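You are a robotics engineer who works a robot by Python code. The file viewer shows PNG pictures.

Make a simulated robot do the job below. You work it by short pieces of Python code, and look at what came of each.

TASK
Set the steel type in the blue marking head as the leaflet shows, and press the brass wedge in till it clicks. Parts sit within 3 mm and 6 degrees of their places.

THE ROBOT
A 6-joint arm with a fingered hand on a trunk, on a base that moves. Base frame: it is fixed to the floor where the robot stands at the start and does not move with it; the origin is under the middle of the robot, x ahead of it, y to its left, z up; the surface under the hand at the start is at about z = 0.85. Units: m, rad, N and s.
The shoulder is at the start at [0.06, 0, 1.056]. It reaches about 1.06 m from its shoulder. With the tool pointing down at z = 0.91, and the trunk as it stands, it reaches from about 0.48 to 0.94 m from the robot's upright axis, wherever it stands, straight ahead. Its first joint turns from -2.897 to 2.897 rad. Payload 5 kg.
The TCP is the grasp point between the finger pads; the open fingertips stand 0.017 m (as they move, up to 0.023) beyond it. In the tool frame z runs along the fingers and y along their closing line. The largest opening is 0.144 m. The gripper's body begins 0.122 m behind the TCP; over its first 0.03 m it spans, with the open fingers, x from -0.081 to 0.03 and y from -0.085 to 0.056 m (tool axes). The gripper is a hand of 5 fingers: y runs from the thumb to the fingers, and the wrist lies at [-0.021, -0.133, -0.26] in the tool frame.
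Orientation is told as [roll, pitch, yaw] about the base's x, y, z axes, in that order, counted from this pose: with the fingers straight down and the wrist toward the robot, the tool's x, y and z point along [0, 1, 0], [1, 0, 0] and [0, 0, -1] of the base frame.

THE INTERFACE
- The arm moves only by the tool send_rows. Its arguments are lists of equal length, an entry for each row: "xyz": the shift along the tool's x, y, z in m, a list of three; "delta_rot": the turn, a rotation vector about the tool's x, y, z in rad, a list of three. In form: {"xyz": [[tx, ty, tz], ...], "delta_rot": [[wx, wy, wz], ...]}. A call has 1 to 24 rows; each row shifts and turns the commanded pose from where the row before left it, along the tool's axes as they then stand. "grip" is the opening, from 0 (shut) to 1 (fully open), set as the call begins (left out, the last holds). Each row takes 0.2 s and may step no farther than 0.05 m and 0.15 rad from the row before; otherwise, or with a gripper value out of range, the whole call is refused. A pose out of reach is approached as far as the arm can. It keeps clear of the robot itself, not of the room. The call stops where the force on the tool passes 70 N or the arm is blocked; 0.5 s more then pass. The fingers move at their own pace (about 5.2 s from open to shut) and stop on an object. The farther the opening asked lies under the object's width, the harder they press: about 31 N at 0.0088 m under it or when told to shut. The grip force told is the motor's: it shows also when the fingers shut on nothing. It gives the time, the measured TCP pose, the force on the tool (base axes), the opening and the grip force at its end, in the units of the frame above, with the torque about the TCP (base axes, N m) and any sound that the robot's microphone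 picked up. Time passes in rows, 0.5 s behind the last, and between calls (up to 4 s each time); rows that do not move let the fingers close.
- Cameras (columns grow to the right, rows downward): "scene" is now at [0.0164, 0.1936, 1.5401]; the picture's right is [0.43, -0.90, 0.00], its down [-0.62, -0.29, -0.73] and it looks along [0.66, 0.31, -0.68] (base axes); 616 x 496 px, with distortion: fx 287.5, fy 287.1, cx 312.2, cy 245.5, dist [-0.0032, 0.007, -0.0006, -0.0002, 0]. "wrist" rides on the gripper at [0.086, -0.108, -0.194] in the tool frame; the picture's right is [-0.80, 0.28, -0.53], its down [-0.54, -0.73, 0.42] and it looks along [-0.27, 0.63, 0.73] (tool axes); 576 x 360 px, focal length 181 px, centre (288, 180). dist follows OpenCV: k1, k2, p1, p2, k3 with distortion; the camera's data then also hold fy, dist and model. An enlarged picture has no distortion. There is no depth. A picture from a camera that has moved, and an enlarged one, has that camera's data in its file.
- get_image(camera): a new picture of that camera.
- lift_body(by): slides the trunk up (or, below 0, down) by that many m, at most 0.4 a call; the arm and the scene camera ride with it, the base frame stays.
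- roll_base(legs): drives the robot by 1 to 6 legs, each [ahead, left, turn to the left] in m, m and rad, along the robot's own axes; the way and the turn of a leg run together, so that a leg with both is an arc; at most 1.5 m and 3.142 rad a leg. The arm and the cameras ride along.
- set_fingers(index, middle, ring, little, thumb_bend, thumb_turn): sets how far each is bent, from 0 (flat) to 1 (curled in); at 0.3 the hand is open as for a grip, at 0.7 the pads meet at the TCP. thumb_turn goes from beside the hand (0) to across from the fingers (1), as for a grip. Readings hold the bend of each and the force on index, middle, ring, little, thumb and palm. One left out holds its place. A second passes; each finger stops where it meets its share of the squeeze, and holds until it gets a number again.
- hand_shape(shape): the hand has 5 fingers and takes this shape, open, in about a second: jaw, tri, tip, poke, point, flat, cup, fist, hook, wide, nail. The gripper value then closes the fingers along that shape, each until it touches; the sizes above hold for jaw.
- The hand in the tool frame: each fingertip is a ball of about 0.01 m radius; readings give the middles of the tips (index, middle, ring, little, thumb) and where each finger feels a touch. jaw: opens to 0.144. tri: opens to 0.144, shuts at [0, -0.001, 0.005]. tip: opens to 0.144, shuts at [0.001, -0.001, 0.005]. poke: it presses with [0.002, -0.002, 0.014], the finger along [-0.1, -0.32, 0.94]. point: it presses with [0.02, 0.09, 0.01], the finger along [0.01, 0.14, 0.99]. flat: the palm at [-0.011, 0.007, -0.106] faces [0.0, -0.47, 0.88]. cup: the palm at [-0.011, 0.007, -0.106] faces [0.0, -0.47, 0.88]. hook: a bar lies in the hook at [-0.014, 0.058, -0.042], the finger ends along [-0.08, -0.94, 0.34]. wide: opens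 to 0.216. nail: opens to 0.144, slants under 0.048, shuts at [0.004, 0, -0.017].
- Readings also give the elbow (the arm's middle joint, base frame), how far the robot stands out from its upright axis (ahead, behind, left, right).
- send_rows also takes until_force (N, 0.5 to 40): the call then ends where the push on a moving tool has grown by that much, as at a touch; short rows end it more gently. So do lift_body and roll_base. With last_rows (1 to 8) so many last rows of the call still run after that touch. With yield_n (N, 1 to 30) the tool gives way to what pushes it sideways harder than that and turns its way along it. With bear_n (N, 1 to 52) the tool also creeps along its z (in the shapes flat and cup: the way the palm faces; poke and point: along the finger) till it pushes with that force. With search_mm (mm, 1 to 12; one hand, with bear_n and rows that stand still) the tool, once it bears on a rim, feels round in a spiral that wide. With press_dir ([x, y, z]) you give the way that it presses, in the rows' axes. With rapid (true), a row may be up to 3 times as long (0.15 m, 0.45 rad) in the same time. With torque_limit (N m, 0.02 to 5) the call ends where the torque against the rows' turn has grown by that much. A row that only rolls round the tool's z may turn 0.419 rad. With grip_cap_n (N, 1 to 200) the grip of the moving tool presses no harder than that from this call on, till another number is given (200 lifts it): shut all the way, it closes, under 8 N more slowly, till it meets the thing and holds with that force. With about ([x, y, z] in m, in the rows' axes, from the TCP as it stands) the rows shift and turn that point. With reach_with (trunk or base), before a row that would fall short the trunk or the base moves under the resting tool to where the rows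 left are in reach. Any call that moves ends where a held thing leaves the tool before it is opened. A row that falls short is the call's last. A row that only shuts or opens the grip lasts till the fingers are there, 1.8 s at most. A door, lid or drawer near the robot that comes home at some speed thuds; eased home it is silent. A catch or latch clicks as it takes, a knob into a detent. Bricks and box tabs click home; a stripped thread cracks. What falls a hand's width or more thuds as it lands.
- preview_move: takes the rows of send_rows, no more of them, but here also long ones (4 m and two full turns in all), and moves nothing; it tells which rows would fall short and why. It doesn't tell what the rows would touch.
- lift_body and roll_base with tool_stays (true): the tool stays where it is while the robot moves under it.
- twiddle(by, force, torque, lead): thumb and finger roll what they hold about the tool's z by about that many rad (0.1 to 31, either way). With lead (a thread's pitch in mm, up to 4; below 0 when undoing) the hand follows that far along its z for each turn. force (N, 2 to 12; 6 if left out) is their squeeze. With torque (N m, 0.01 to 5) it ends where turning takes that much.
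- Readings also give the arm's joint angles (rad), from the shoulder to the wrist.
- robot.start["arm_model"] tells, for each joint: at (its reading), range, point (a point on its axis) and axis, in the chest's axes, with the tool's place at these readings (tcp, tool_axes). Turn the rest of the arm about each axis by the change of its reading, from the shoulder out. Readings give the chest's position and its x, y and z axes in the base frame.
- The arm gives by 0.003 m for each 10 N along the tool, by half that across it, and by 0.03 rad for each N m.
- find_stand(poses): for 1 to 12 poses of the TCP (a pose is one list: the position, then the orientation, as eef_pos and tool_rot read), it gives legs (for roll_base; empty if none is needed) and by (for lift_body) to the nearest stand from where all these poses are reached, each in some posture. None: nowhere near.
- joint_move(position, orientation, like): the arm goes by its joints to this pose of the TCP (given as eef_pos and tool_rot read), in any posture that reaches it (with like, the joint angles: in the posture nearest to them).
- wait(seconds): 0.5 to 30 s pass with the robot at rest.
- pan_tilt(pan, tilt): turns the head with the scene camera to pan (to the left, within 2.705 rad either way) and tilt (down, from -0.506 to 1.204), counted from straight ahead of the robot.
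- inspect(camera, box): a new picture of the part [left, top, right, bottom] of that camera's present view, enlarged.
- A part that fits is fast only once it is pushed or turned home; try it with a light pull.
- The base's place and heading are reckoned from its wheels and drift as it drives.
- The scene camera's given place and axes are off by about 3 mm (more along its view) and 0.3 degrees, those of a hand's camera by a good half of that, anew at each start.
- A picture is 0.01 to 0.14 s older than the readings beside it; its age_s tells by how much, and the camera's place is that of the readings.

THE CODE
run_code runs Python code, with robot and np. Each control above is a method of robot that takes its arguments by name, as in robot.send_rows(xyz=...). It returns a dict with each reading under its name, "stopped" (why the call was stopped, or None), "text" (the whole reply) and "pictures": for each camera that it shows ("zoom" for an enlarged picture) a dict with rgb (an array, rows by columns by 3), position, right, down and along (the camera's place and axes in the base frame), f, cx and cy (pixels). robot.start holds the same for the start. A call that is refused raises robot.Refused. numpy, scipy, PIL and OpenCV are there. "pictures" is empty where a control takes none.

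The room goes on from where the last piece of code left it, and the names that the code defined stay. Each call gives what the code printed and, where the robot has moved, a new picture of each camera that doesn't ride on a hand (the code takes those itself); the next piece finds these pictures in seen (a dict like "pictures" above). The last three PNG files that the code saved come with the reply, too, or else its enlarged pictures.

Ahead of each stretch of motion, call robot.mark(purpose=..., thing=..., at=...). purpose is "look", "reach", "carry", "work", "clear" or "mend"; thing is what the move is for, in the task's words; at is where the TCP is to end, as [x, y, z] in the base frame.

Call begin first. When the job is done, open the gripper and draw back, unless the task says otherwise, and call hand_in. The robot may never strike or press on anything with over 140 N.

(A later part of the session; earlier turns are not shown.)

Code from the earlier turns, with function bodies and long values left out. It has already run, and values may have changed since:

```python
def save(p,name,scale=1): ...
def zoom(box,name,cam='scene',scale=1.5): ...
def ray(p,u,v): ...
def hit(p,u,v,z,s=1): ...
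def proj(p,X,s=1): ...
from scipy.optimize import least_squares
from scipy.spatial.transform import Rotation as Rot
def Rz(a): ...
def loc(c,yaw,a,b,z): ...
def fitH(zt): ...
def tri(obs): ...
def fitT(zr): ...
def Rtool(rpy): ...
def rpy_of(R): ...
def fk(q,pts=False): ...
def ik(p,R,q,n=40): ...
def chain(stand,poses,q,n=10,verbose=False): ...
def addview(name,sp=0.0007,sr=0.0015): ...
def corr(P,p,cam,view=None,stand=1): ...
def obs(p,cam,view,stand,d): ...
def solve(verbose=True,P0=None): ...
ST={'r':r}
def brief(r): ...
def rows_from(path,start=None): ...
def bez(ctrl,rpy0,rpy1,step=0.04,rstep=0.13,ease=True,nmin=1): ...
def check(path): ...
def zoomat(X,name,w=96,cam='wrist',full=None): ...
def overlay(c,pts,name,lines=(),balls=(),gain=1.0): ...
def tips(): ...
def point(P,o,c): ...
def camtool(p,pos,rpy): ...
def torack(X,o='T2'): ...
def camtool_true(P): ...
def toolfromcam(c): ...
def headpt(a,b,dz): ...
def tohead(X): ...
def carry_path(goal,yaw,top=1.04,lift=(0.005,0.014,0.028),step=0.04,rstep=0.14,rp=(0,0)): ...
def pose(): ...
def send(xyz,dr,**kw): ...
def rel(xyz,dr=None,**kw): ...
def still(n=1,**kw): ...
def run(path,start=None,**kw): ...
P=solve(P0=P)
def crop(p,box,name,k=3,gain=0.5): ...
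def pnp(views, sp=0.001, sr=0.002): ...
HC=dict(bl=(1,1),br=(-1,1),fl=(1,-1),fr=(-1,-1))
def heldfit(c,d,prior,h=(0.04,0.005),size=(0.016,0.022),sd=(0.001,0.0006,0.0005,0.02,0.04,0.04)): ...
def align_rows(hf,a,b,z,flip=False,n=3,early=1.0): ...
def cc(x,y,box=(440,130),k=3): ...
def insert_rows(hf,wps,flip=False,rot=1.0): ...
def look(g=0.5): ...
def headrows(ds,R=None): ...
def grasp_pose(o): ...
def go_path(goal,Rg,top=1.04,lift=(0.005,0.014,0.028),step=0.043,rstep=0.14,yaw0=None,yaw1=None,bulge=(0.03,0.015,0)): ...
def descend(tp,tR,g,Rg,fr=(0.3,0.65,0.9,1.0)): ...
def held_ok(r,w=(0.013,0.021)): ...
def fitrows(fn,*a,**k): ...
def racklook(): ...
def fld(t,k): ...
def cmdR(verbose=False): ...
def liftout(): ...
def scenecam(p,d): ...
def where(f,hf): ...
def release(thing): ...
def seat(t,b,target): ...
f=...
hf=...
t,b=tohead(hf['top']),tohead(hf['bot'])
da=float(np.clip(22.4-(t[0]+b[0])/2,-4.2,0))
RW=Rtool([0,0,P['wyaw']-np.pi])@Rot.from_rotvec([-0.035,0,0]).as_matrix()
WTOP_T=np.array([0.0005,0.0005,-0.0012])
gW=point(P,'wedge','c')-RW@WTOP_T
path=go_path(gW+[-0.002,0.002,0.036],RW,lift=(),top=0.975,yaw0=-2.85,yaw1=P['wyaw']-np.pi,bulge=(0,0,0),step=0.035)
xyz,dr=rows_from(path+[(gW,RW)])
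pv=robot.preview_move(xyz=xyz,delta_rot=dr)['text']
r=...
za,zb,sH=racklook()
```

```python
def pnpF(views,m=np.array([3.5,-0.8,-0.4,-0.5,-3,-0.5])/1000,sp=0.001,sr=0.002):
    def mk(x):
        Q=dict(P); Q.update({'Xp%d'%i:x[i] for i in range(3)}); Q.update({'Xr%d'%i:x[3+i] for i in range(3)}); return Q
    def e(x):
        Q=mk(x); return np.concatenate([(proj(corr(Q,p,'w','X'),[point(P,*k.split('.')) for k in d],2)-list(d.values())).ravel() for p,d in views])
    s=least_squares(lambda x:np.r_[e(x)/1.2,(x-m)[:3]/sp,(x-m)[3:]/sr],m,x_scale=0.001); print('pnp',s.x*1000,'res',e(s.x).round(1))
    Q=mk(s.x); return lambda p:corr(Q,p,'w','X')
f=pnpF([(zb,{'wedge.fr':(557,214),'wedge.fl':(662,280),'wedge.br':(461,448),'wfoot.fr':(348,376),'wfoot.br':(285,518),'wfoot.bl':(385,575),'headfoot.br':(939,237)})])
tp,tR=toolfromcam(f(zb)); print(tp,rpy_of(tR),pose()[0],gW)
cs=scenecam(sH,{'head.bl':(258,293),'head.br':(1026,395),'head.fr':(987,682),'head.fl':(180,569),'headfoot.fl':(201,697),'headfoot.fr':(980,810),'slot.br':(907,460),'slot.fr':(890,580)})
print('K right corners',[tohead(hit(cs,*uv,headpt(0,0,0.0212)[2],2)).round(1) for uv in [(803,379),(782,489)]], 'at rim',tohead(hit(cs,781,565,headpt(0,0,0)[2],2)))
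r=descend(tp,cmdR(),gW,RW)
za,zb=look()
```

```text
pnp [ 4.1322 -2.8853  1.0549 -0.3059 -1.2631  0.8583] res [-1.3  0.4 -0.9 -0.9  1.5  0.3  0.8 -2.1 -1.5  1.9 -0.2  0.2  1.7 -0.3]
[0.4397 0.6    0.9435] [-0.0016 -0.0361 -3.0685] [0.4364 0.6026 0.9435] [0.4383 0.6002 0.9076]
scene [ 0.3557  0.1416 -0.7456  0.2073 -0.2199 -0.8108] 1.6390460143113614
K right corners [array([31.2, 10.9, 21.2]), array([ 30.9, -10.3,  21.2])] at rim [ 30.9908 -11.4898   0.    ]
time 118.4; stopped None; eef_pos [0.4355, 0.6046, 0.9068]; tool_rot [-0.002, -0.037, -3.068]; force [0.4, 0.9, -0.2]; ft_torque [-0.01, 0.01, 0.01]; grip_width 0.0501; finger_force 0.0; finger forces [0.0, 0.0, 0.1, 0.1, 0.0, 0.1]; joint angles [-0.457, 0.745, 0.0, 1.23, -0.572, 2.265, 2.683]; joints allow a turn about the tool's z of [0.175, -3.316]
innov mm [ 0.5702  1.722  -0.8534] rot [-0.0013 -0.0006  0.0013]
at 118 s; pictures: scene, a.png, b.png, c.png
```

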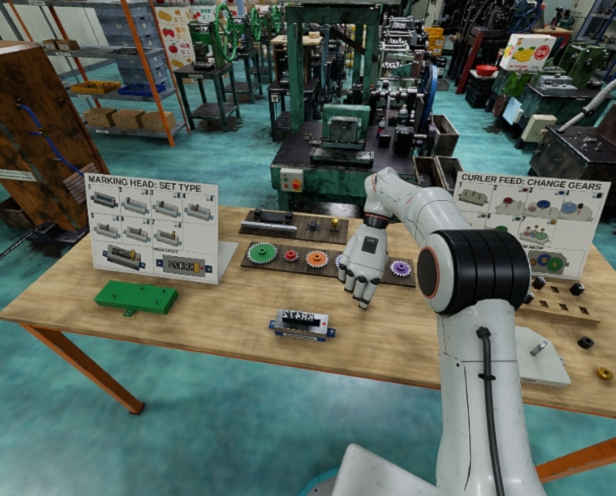

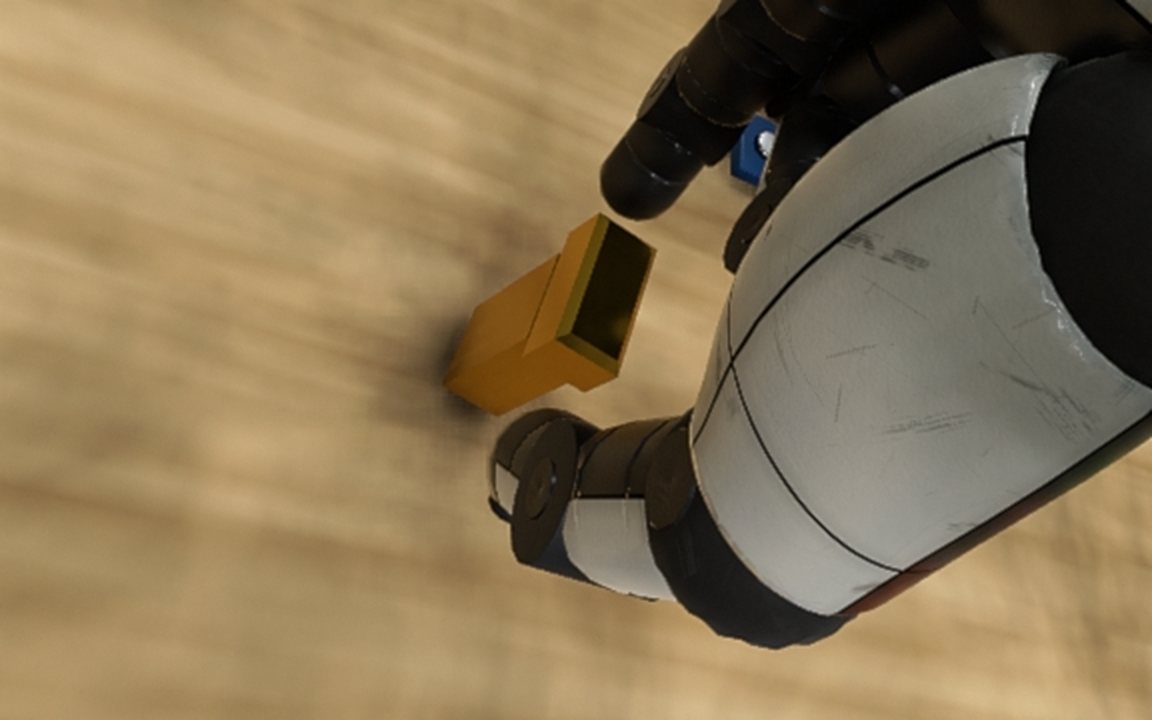

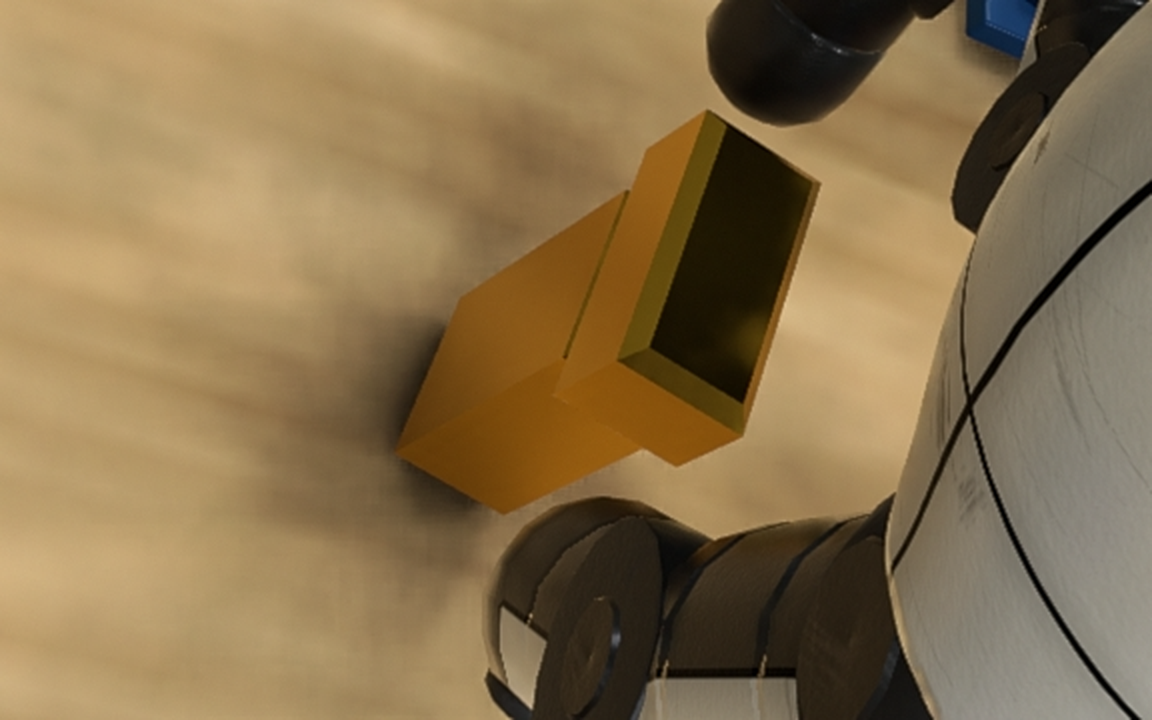

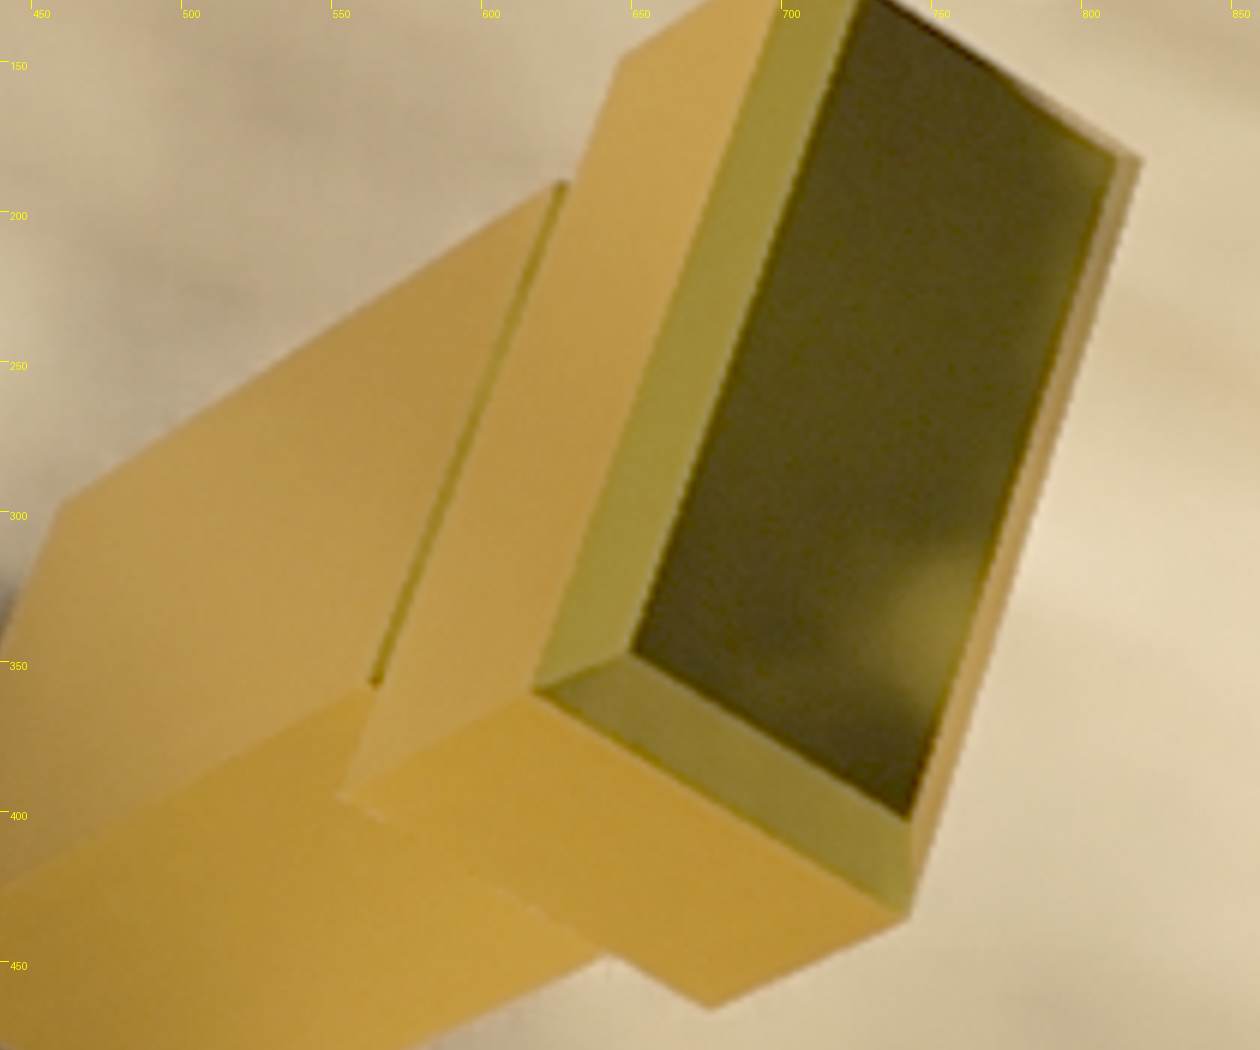

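```python
f=pnpF([(zb,{'wedge.fr':(708,109),'wedge.fl':cc(1143,158),'wedge.br':cc(530,691),'wedge.bl':cc(910,917),'wfoot.fr':cc(61,504),'wfoot.br':(395,452),'wfoot.bl':(502,515)})],m=np.array([4.1,-2.6,0.6,-0.3,-1.5,0.5])/1000)
tp,tR=toolfromcam(f(zb)); topW=tR.T@(point(P,'wedge','c')-tp); print(topW*1000,rpy_of(tR))
d=np.clip(topW-np.array([0.0005,0.0005,-0.0015]),-0.002,0.002); print(d)
r=rel([[d[0],d[1],0]]+[[0,0,0]]*6,grip=0,grip_cap_n=20); print(r['fingertips'])
za,zb=look(); crop(zb,[380,90,840,530],'c.png',gain=0.9)
```

```text
pnp [ 5.0443 -1.4076 -0.0126  0.2452 -1.1367  0.5801] res [-1.1  0.2 -0.1  0.4  0.7  0.3 -0.1  0.6  0.  -1.2 -0.8  0.4  1.4 -0.6]
[ 0.8319  1.6174 -0.8207] [-0.0042 -0.0354 -3.0675]
[0.0003 0.0011 0.0007]
time 120.2; stopped None; eef_pos [0.435, 0.6039, 0.9068]; tool_rot [-0.003, -0.035, -3.069]; force [1.2, 0.5, 1.0]; ft_torque [-0.01, -0.07, -0.03]; grip_width 0.0262; finger_force 19.9; finger forces [18.3, 0.0, 0.0, 0.0, 18.6, 0.0]; joint angles [-0.456, 0.74, 0.0, 1.239, -0.567, 2.257, 2.686]; mean force [0.14, -0.01, -0.02]; touch [[0.0007, 0.0139, 0.0051], None, None, None, [-0.0005, -0.018, 0.0038]]; joints allow a turn about the tool's z of [0.175, -3.316]
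innov mm [ 0.8549  0.5144 -0.4381] rot [ 0.0007 -0.0021 -0.0006]
[[0.0012, 0.0211, 0.0049], [-0.0118, -0.0059, -0.0755], [-0.0353, -0.0096, -0.0859], [-0.0502, -0.0097, -0.0938], [-0.0003, -0.026, 0.0045]]
at 120 s; pictures: scene, a.png, b.png, c.png
```

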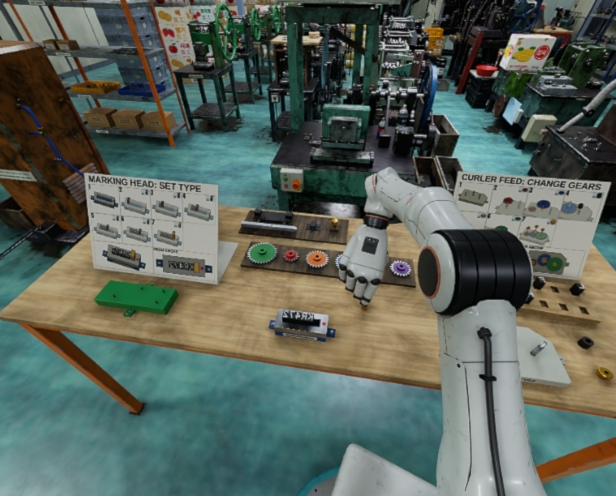

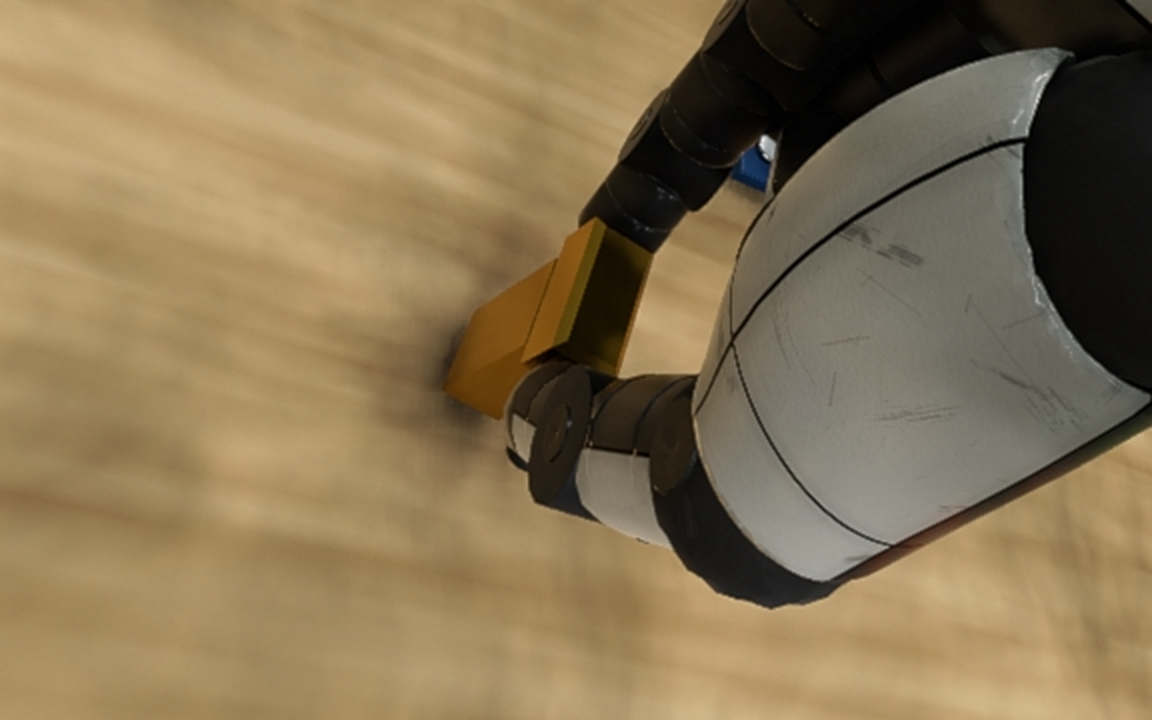

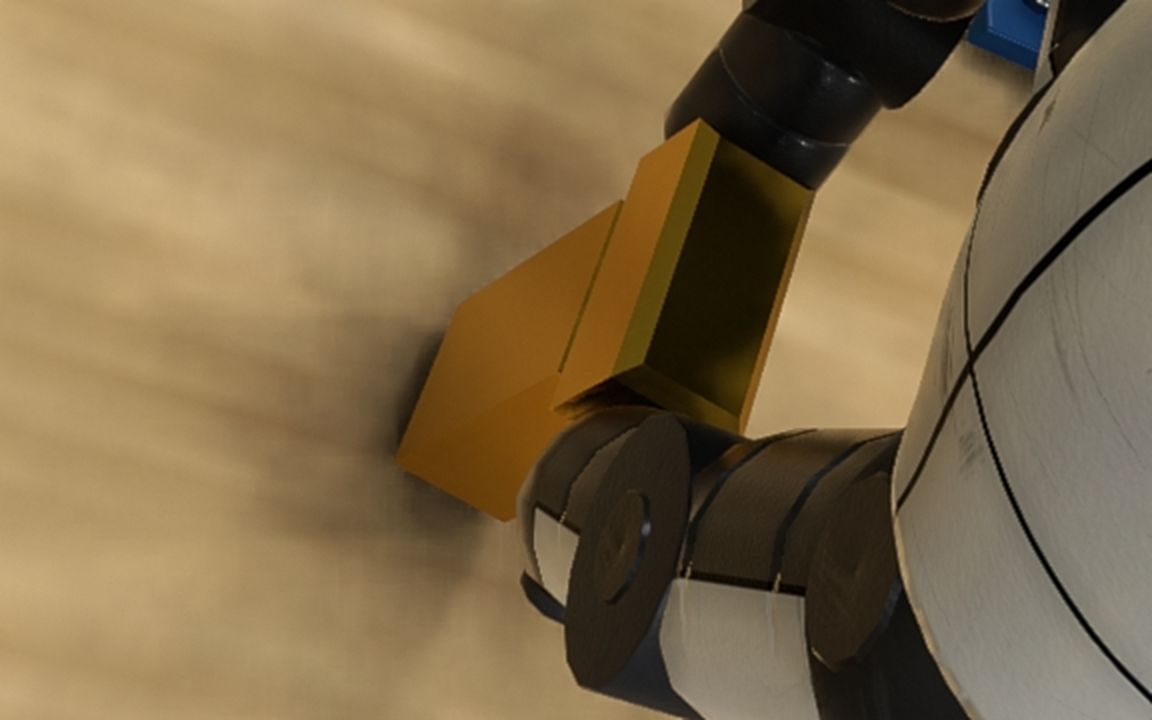

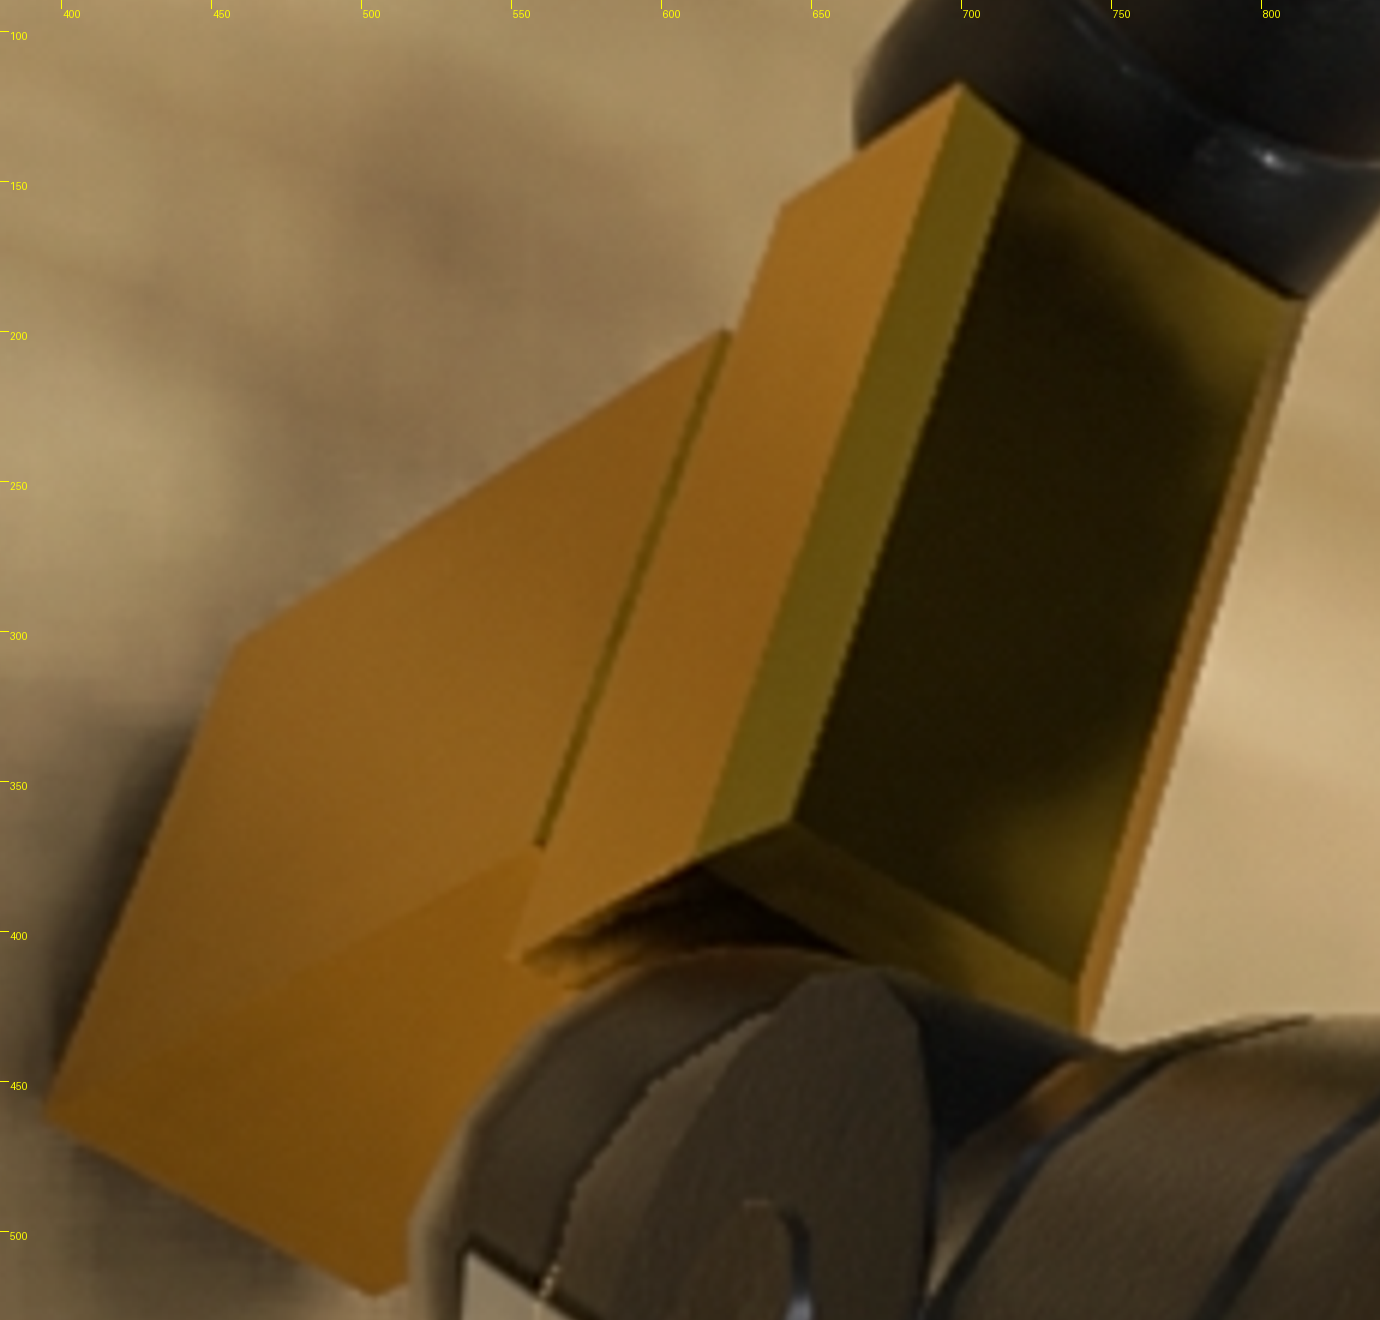

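```python
ST['R']=cmdR()
Rg=Rtool([0,0,P['hyaw']-np.pi])@Rot.from_rotvec([-0.03,-0.005,0.015]).as_matrix()
path=go_path(headpt(0.042,-0.002,0.067),Rg,lift=(0.006,0.02),top=1.0,yaw0=-3.07,yaw1=P['hyaw']-np.pi,bulge=(0,0,0),step=0.03); check(path)
print(np.array([tohead(p) for p,_ in path]).round(0))
robot.mark(purpose='carry',thing='brass wedge',at=headpt(0.04,0,0.045).tolist())
r=run(path); print(r['fingertips'])
za,zb=look(); crop(zb,[380,90,840,530],'c.png',gain=0.9); sH=zoom([262,290,342,354],'b.png',scale=2)
```

```text
rows 11 err 0.0001 minsv 0.063 maxdq 0.07 margin 0.24 end [-0.7253  0.5439  0.      1.4255 -0.5133  2.2373  2.7643]
[[160.  94.  22.]
 [160.  94.  36.]
 [160.  93.  47.]
 [154.  89.  68.]
 [139.  77.  88.]
 [120.  61.  98.]
 [ 98.  43. 102.]
 [ 77.  26. 101.]
 [ 56.   9.  93.]
 [ 44.  -1.  78.]
 [ 42.  -2.  67.]]
time 122.9; stopped None; eef_pos [0.3088, 0.6907, 0.9589]; tool_rot [-0.004, -0.033, -2.864]; force [0.0, 0.2, -1.6]; ft_torque [0.05, 0.01, 0.01]; grip_width 0.0259; finger_force 19.9; finger forces [18.3, 0.0, 0.1, 0.0, 18.3, 0.1]; joint angles [-0.724, 0.543, 0.0, 1.424, -0.518, 2.244, 2.758]; touch [[0.0011, 0.0133, 0.0046], None, None, None, [-0.0001, -0.0178, 0.0041]]; joints allow a turn about the tool's z of [0.175, -3.316]
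innov mm [-0.1637  0.9012  0.984 ] rot [-0.0016  0.0026  0.0043]
[[0.0012, 0.0211, 0.0049], [-0.0121, -0.0049, -0.083], [-0.0351, -0.008, -0.0916], [-0.0519, -0.0082, -0.1006], [-0.0003, -0.026, 0.0045]]
at 123 s; pictures: scene, a.png, c.png, b.png
```

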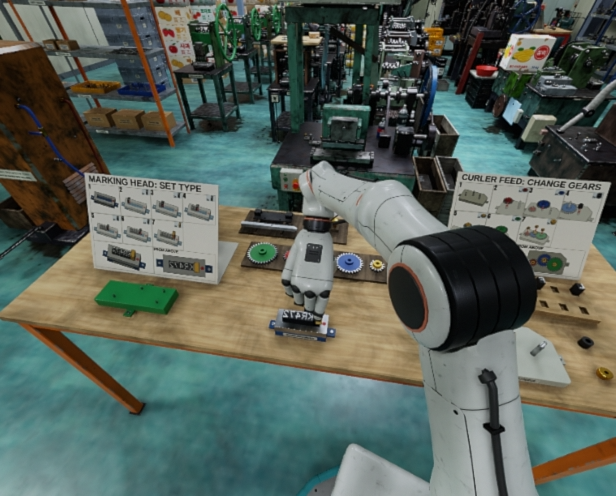

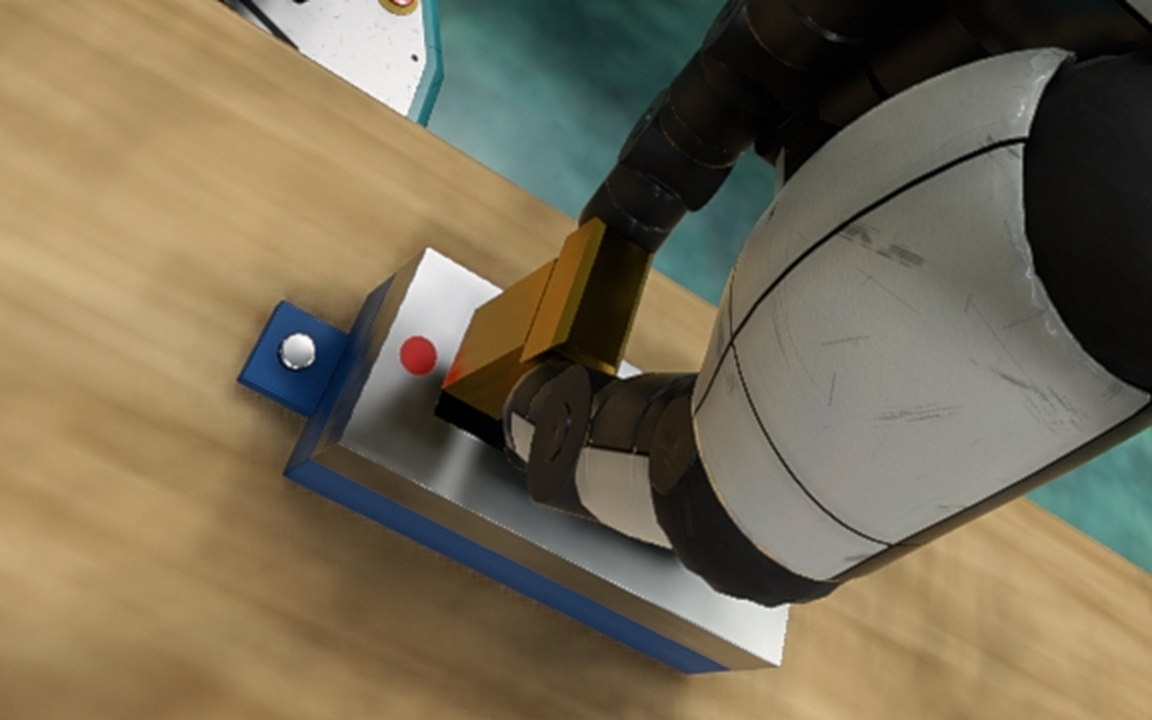

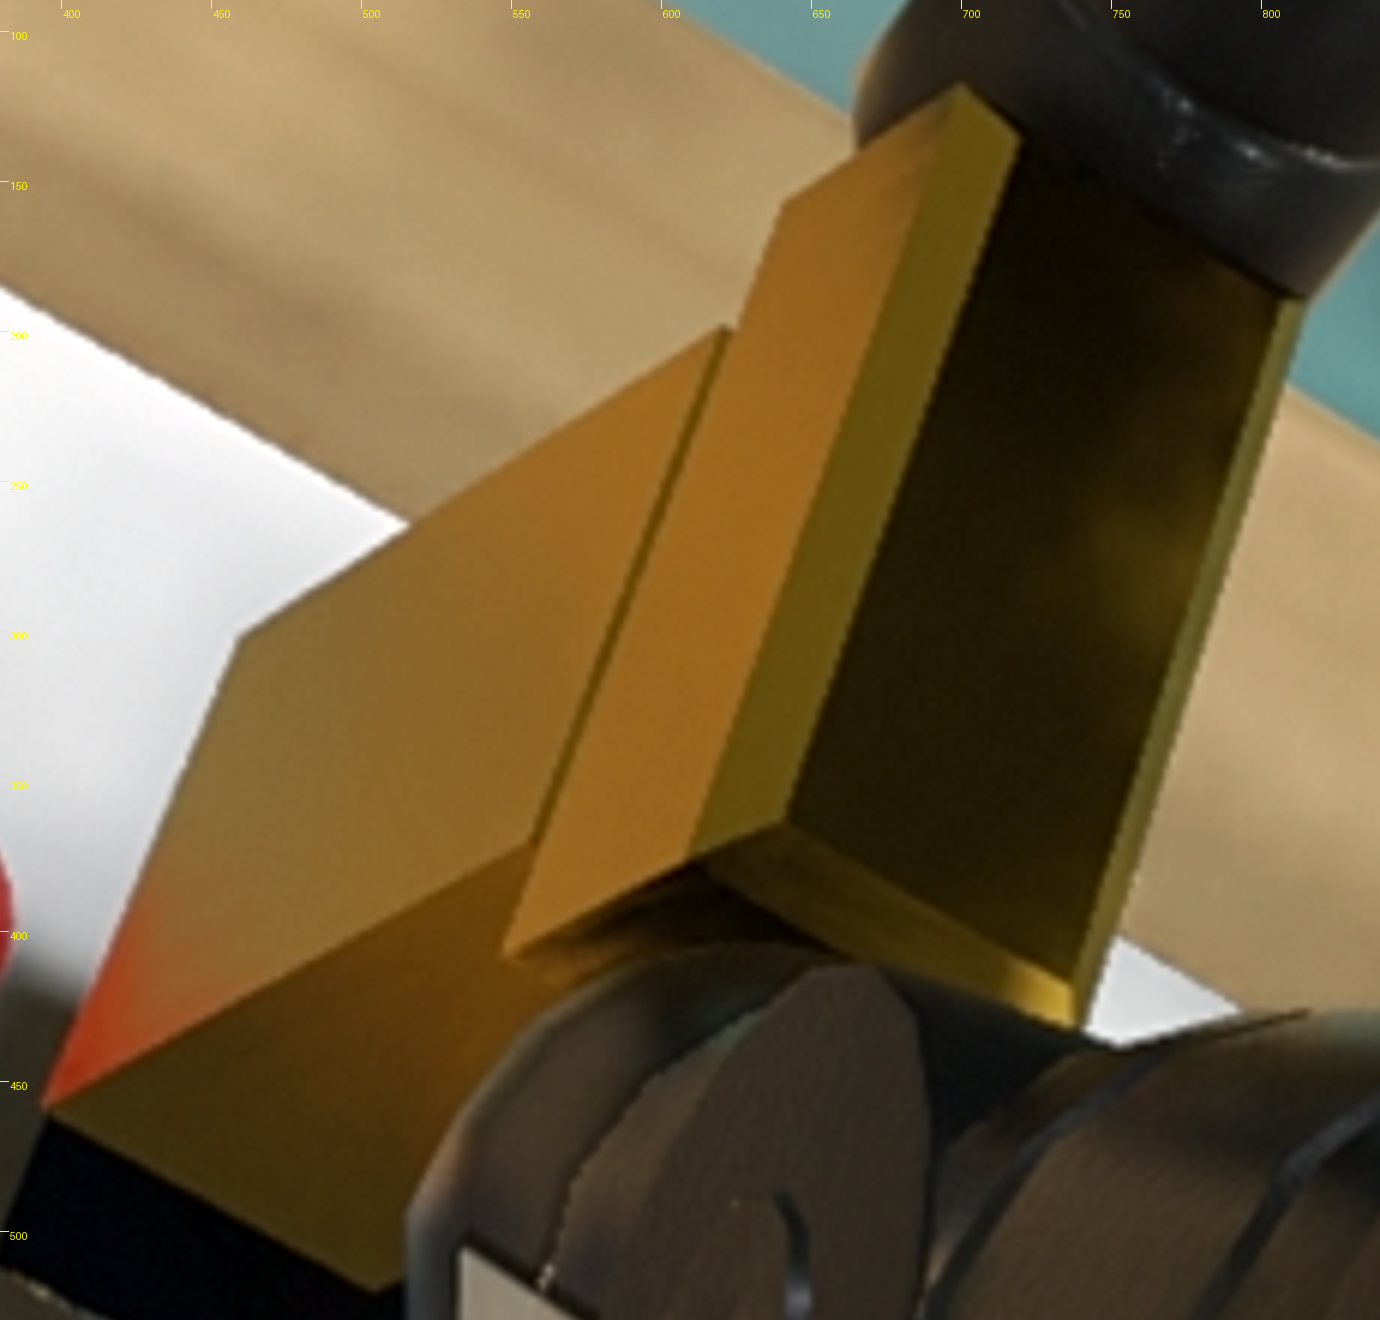

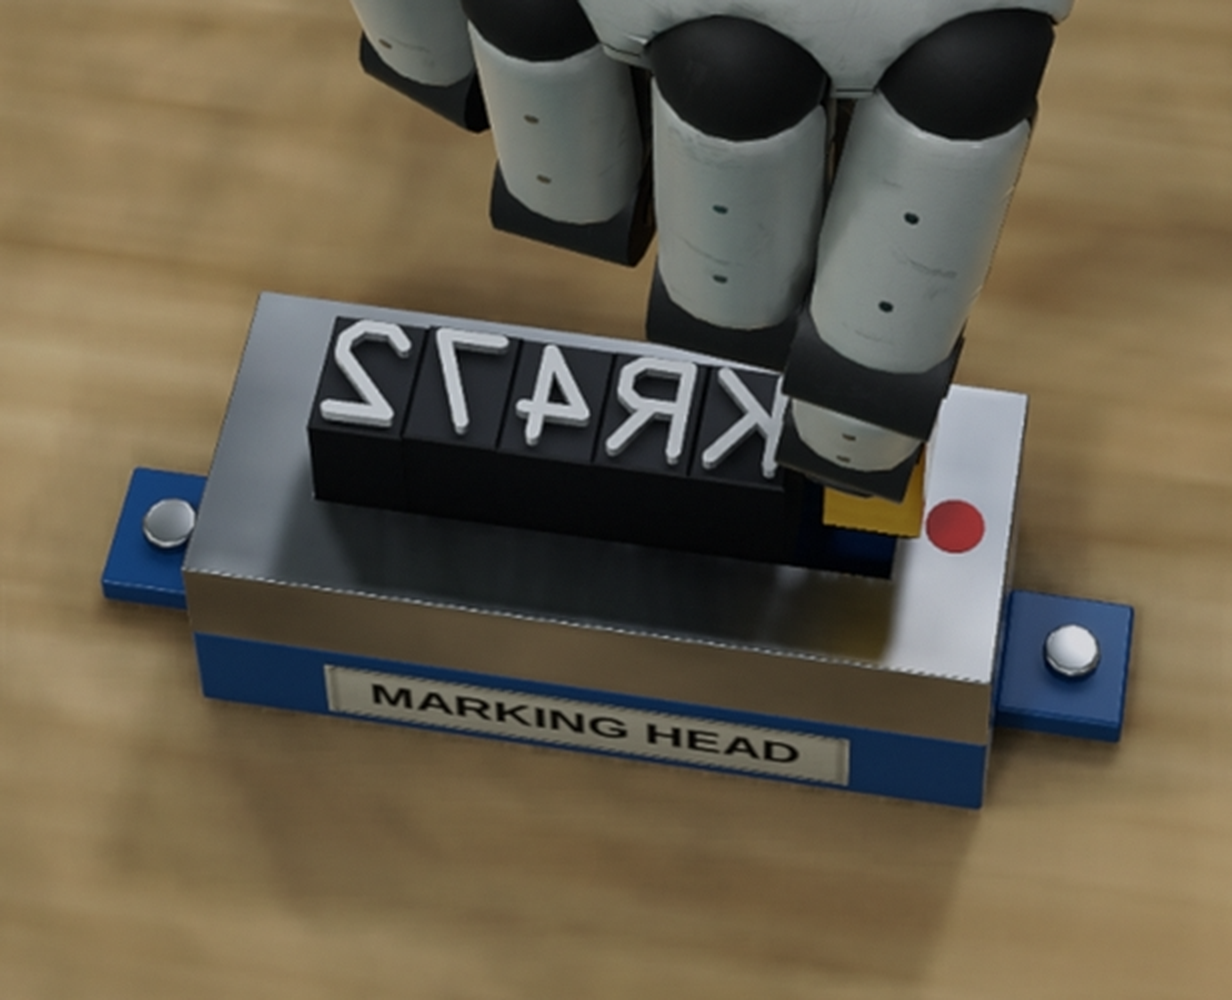

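```python
def wedgefit(c,d,cs=None,ds=None,prior=(0.0008,0.0,-0.0009)):
    tp,tR=toolfromcam(c)
    def W(x,k):
        lv,cn=k.split('.'); sx,sy=HC[cn] if cn!='c' else (0,0)
        v=[sx*0.008,sy*0.016,0] if lv=='t' else [sx*x[7]/2,sy*0.01105,x[6]]
        return tp+tR@(x[:3]+Rot.from_rotvec(x[3:6]).as_matrix()@np.array(v))
    def e(x):
        o=(proj(c,[W(x,k) for k in d],2)-list(d.values())).ravel()
        return np.r_[o,(proj(cs,[W(x,k) for k in ds],2)-list(ds.values())).ravel()] if ds else o
    m=np.r_[prior,0.03,0,0,0.056,0.0162]
    s=least_squares(lambda x:np.r_[e(x),(x-m)/[0.001,0.001,0.0007,0.03,0.04,0.04,0.0004,0.0004]],m,x_scale=0.001); x=s.x
    print('in tool mm',x[:3]*1000,'rot',x[3:6],'h,w',x[6:],'res',e(x).round(1))
    Ro=tR@Rot.from_rotvec(x[3:6]).as_matrix()
    print('top',tohead(W(x,'t.c')),'bottom',tohead(W(x,'b.c')),'rpy in head',rpy_of(Rz(-P['hyaw'])@Ro))
    return dict(tp=tp,tR=tR,top=W(x,'t.c'),bot=W(x,'b.c'),Ro=Ro,x=x)
f=pnpF([(za,{'head.fr':(429,246),'head.br':(334,441),'head.bl':(781,666),'headfoot.br':(282,475),'headfoot.bl':(689,675),'slot.br':(432,414)})])
cs=scenecam(sH,{'head.bl':(261,292),'head.br':(1028,394),'head.fr':(990,681),'head.fl':(182,568),'headfoot.fl':(203,696),'headfoot.fr':(982,809),'slot.fr':(892,579)})
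B=(380,90)
hf=wedgefit(f(zb),{'t.bl':cc(960,83,B),'t.br':cc(1308,297,B),'t.fl':cc(685,864,B),'b.bl':cc(238,640,B),'b.fl':cc(40,1108,B),'b.fr':cc(374,1293,B)},cs,{'b.br':(823,524),'b.bl':(920,537)})
```

```text
pnp [ 4.083  -0.2578 -0.2141 -0.6974 -4.2885  0.1644] res [-2.3 -0.5  4.2  0.9  0.3  0.6 -2.3 -0.6 -0.2 -0.4 -0.3  0.1]
scene [ 0.3292  0.131  -0.7195  0.2133 -0.2047 -0.8507] 1.3919953079853258
in tool mm [ 1.8174 -0.8857 -2.4102] rot [ 0.0198 -0.0029 -0.0084] h,w [0.0554 0.0159] res [-0.6 -0.4  0.2  0.6  0.5 -0.3 -1.  -2.3 -0.2  1.6 -0.3  0.1 -0.5 -0.5 -1.5  0.5]
top [45.8236  0.2584 68.9796] bottom [45.4177 -0.3088 13.6184] rpy in head [-0.0073 -0.0103  3.1371]
at 123 s; pictures: none, as the robot has not moved
```

```python
crop(zb,[60,150,560,700],'a.png',k=2,gain=0.7)
zc=zoom([262,245,358,305],'b.png',cam='wrist',scale=2)
crop(sH,[720,400,1040,640],'c.png',k=4,gain=0.7)
```

```text
at 123 s; pictures: a.png, b.png, c.png
```

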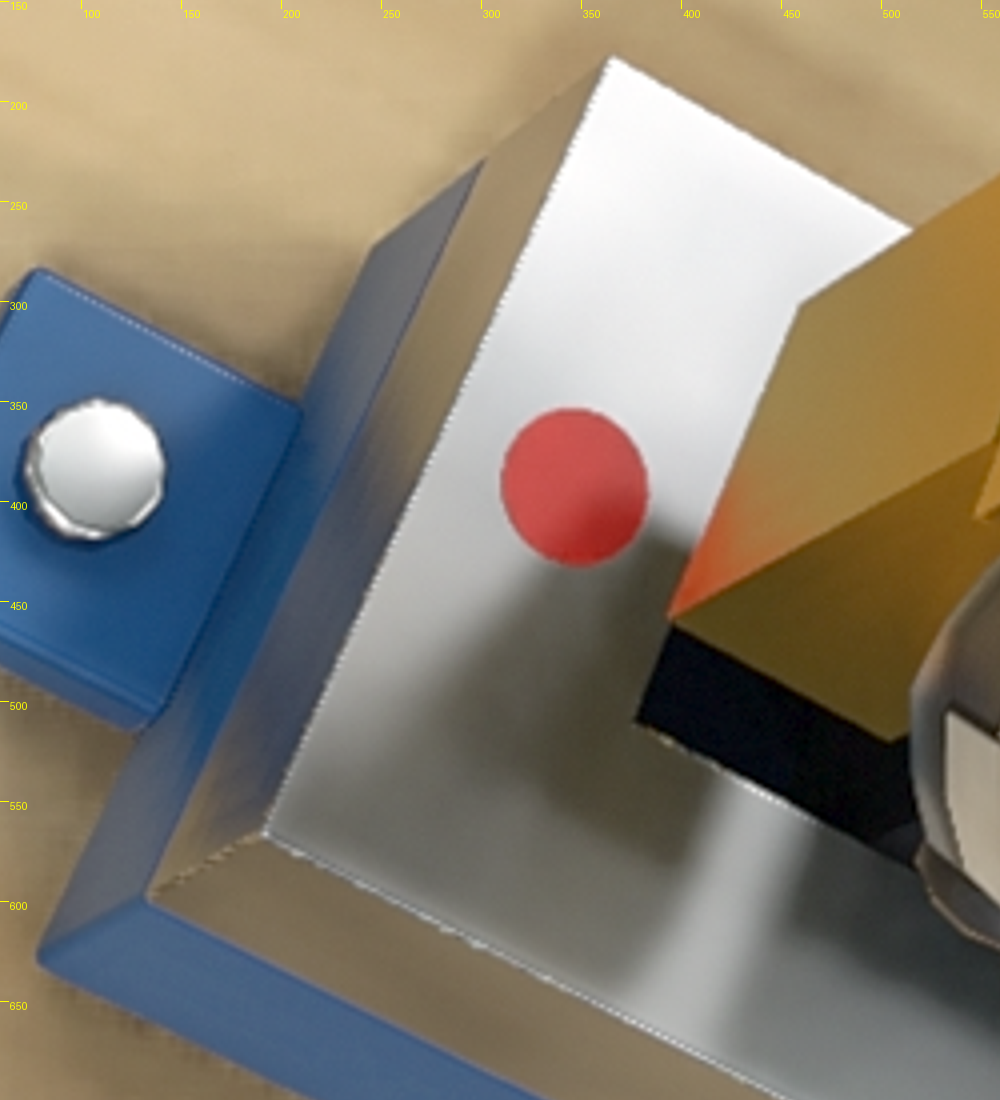

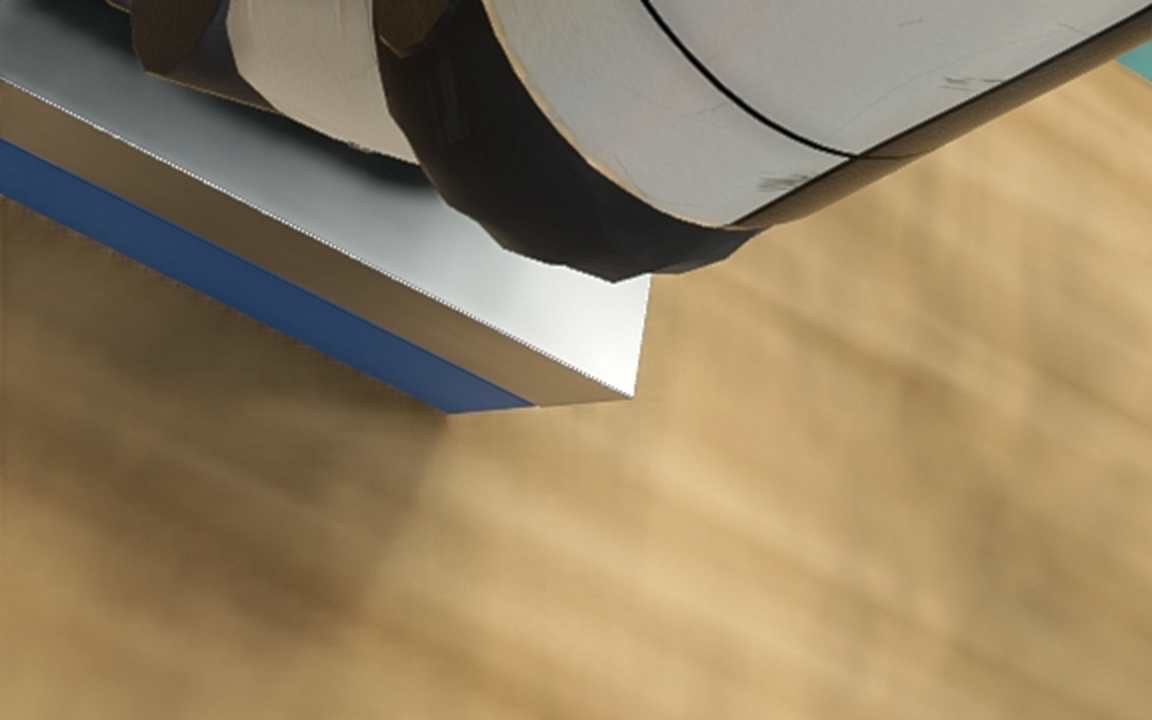

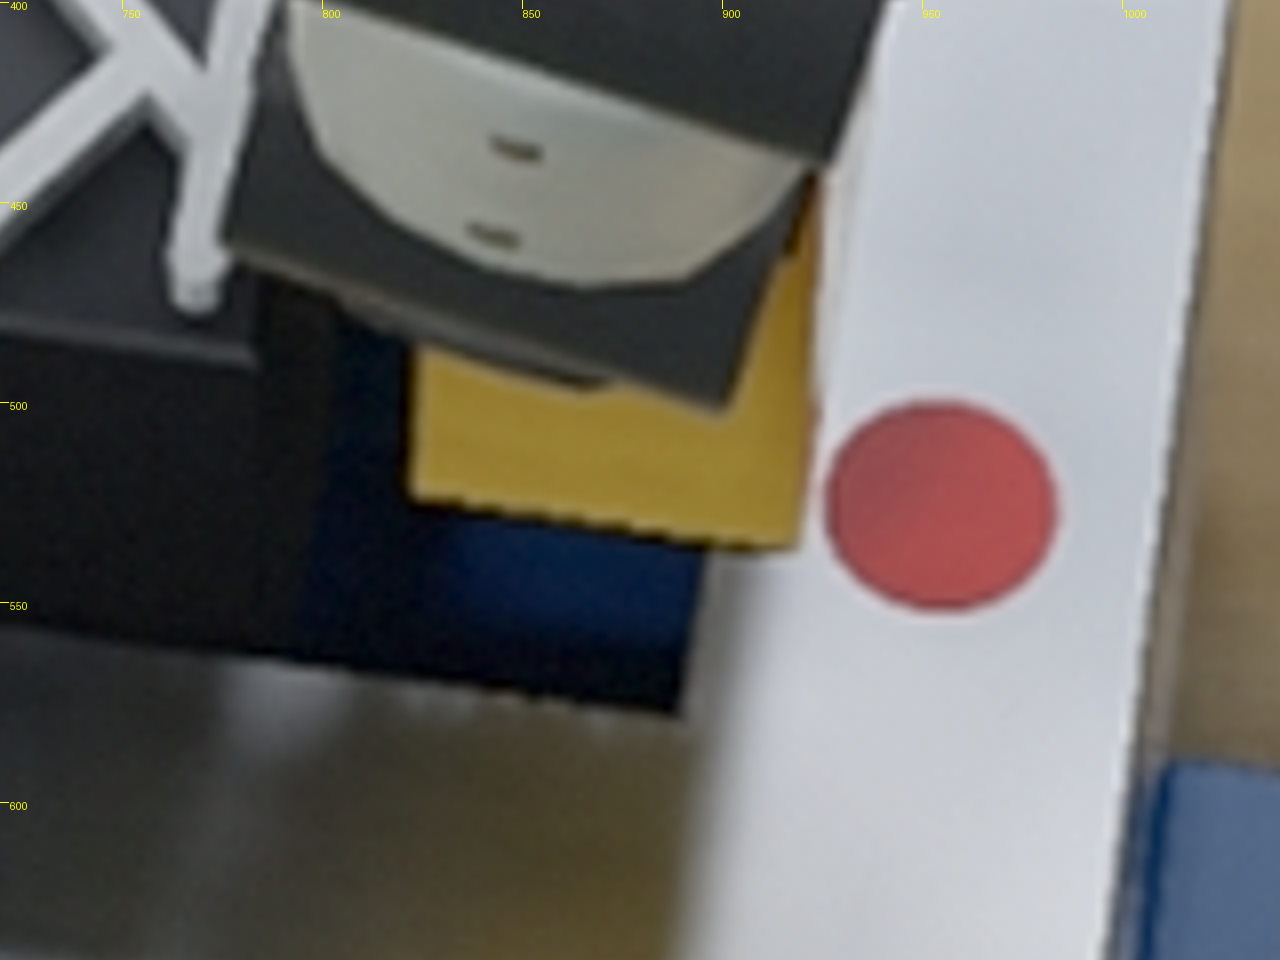

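```python
A=(60,150)
f=pnpF([(zb,{'head.fr':cc(611,54,A,2),'head.br':cc(262,834,A,2),'headfoot.br':cc(34,960,A,2),'headfoot.fr':cc(371,248,A,2),'slot.br':cc(630,723,A,2)}),(zc,{'head.bl':(634,398),'headfoot.bl':(450,414)})])
hf=wedgefit(f(zb),{'t.bl':cc(960,83,B),'t.br':cc(1308,297,B),'t.fl':cc(685,864,B),'b.bl':cc(238,640,B),'b.fl':cc(40,1108,B),'b.fr':cc(374,1293,B)},cs,{'b.br':cc(410,500,(720,400),4),'b.bl':cc(799,550,(720,400),4)},prior=(0.001,-0.5,-0.0015))
b=tohead(hf['bot'])
if abs(b[0]-45.4)<0.8 and abs(b[1]+0.3)<0.8:
    xyz,dr=insert_rows(hf,[(42.5,0,11.5),(40.3,0,9),(39.8,0,6.5),(39.7,0,4),(39.7,0,2),(39.7,0,0),(39.7,0,-2.5),(39.8,0,-5),(39.8,0,-8)],flip=True,rot=0.7)
    r=send(xyz+[[0,0,0]]*2,dr+[[0,0,0]]*2,until_force=4)
    za,zb=look(); sH=zoom([262,290,342,354],'c.png',scale=2)
```

```text
pnp [ 4.8665 -0.9134  0.7369 -0.7011 -3.0035 -0.0095] res [-0.1  1.5  0.1 -0.3 -1.9  1.   0.7 -2.4  0.6  0.2 -0.3 -0.1  0.9 -0.1]
in tool mm [  97.8942 -127.6523 -227.3659] rot [ 1.3443 -0.1986 -0.1068] h,w [-0.0038 -0.0053] res [  703.7   189.8  -474.9  -272.8   -25.6    25.9    67.     80.9  -199.1   -25.9   -91.6   -26.2   928.9 -1752.7   795.2 -1767.6]
top [145.4071 133.0922 290.5298] bottom [146.1393 129.4731 291.443 ] rpy in head [-0.3645  1.3109  2.9652]
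at 123 s; pictures: none, as the robot has not moved
```

```python
hf=wedgefit(f(zb),{'t.bl':cc(960,83,B),'t.br':cc(1308,297,B),'t.fl':cc(685,864,B),'b.bl':cc(238,640,B),'b.fl':cc(40,1108,B),'b.fr':cc(374,1293,B)},cs,{'b.br':cc(410,500,(720,400),4),'b.bl':cc(799,550,(720,400),4)},prior=(0.001,-0.0005,-0.0015))
b=tohead(hf['bot'])
if abs(b[0]-45.4)<0.9 and abs(b[1]+0.3)<0.9:
    xyz,dr=insert_rows(hf,[(42.5,0,11.5),(40.3,0,9),(39.8,0,6.5),(39.7,0,4),(39.7,0,2),(39.7,0,0),(39.7,0,-2.5),(39.8,0,-5),(39.8,0,-8)],flip=True,rot=0.7)
    r=send(xyz+[[0,0,0]]*2,dr+[[0,0,0]]*2,until_force=4)
    za,zb=look(); sH=zoom([262,290,342,354],'c.png',scale=2)
```

```text
in tool mm [ 1.5935 -0.581  -1.8649] rot [ 0.0168 -0.0081 -0.0058] h,w [0.0559 0.016 ] res [-0.3  0.1  0.5  0.9 -0.1 -0.8 -0.1 -1.4  0.3  1.6  0.7  0.4  1.  -0.6  0.4  1.6]
top [46.3579  0.292  69.566 ] bottom [45.6382 -0.5136 13.6804] rpy in head [-0.0128 -0.0145  3.1343]
time 125.4; stopped None; eef_pos [0.3089, 0.6944, 0.937]; tool_rot [0.002, -0.016, -2.855]; force [-0.5, 0.5, -2.7]; ft_torque [-0.02, 0.06, 0.01]; grip_width 0.0261; finger_force 20.0; finger forces [18.8, 0.0, 0.0, 0.0, 17.8, 0.1]; joint angles [-0.738, 0.564, 0.0, 1.445, -0.478, 2.162, 2.805]; mean force [-1.14, -0.2, -2.3]; touch [[0.0015, 0.0136, 0.0052], None, None, None, [0.0003, -0.0186, 0.004]]; joints allow a turn about the tool's z of [0.175, -3.316]
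innov mm [ 1.945  -2.2132 -0.0757] rot [ 0.0044 -0.0053  0.0047]
at 125 s; pictures: scene, a.png, b.png, c.png
```

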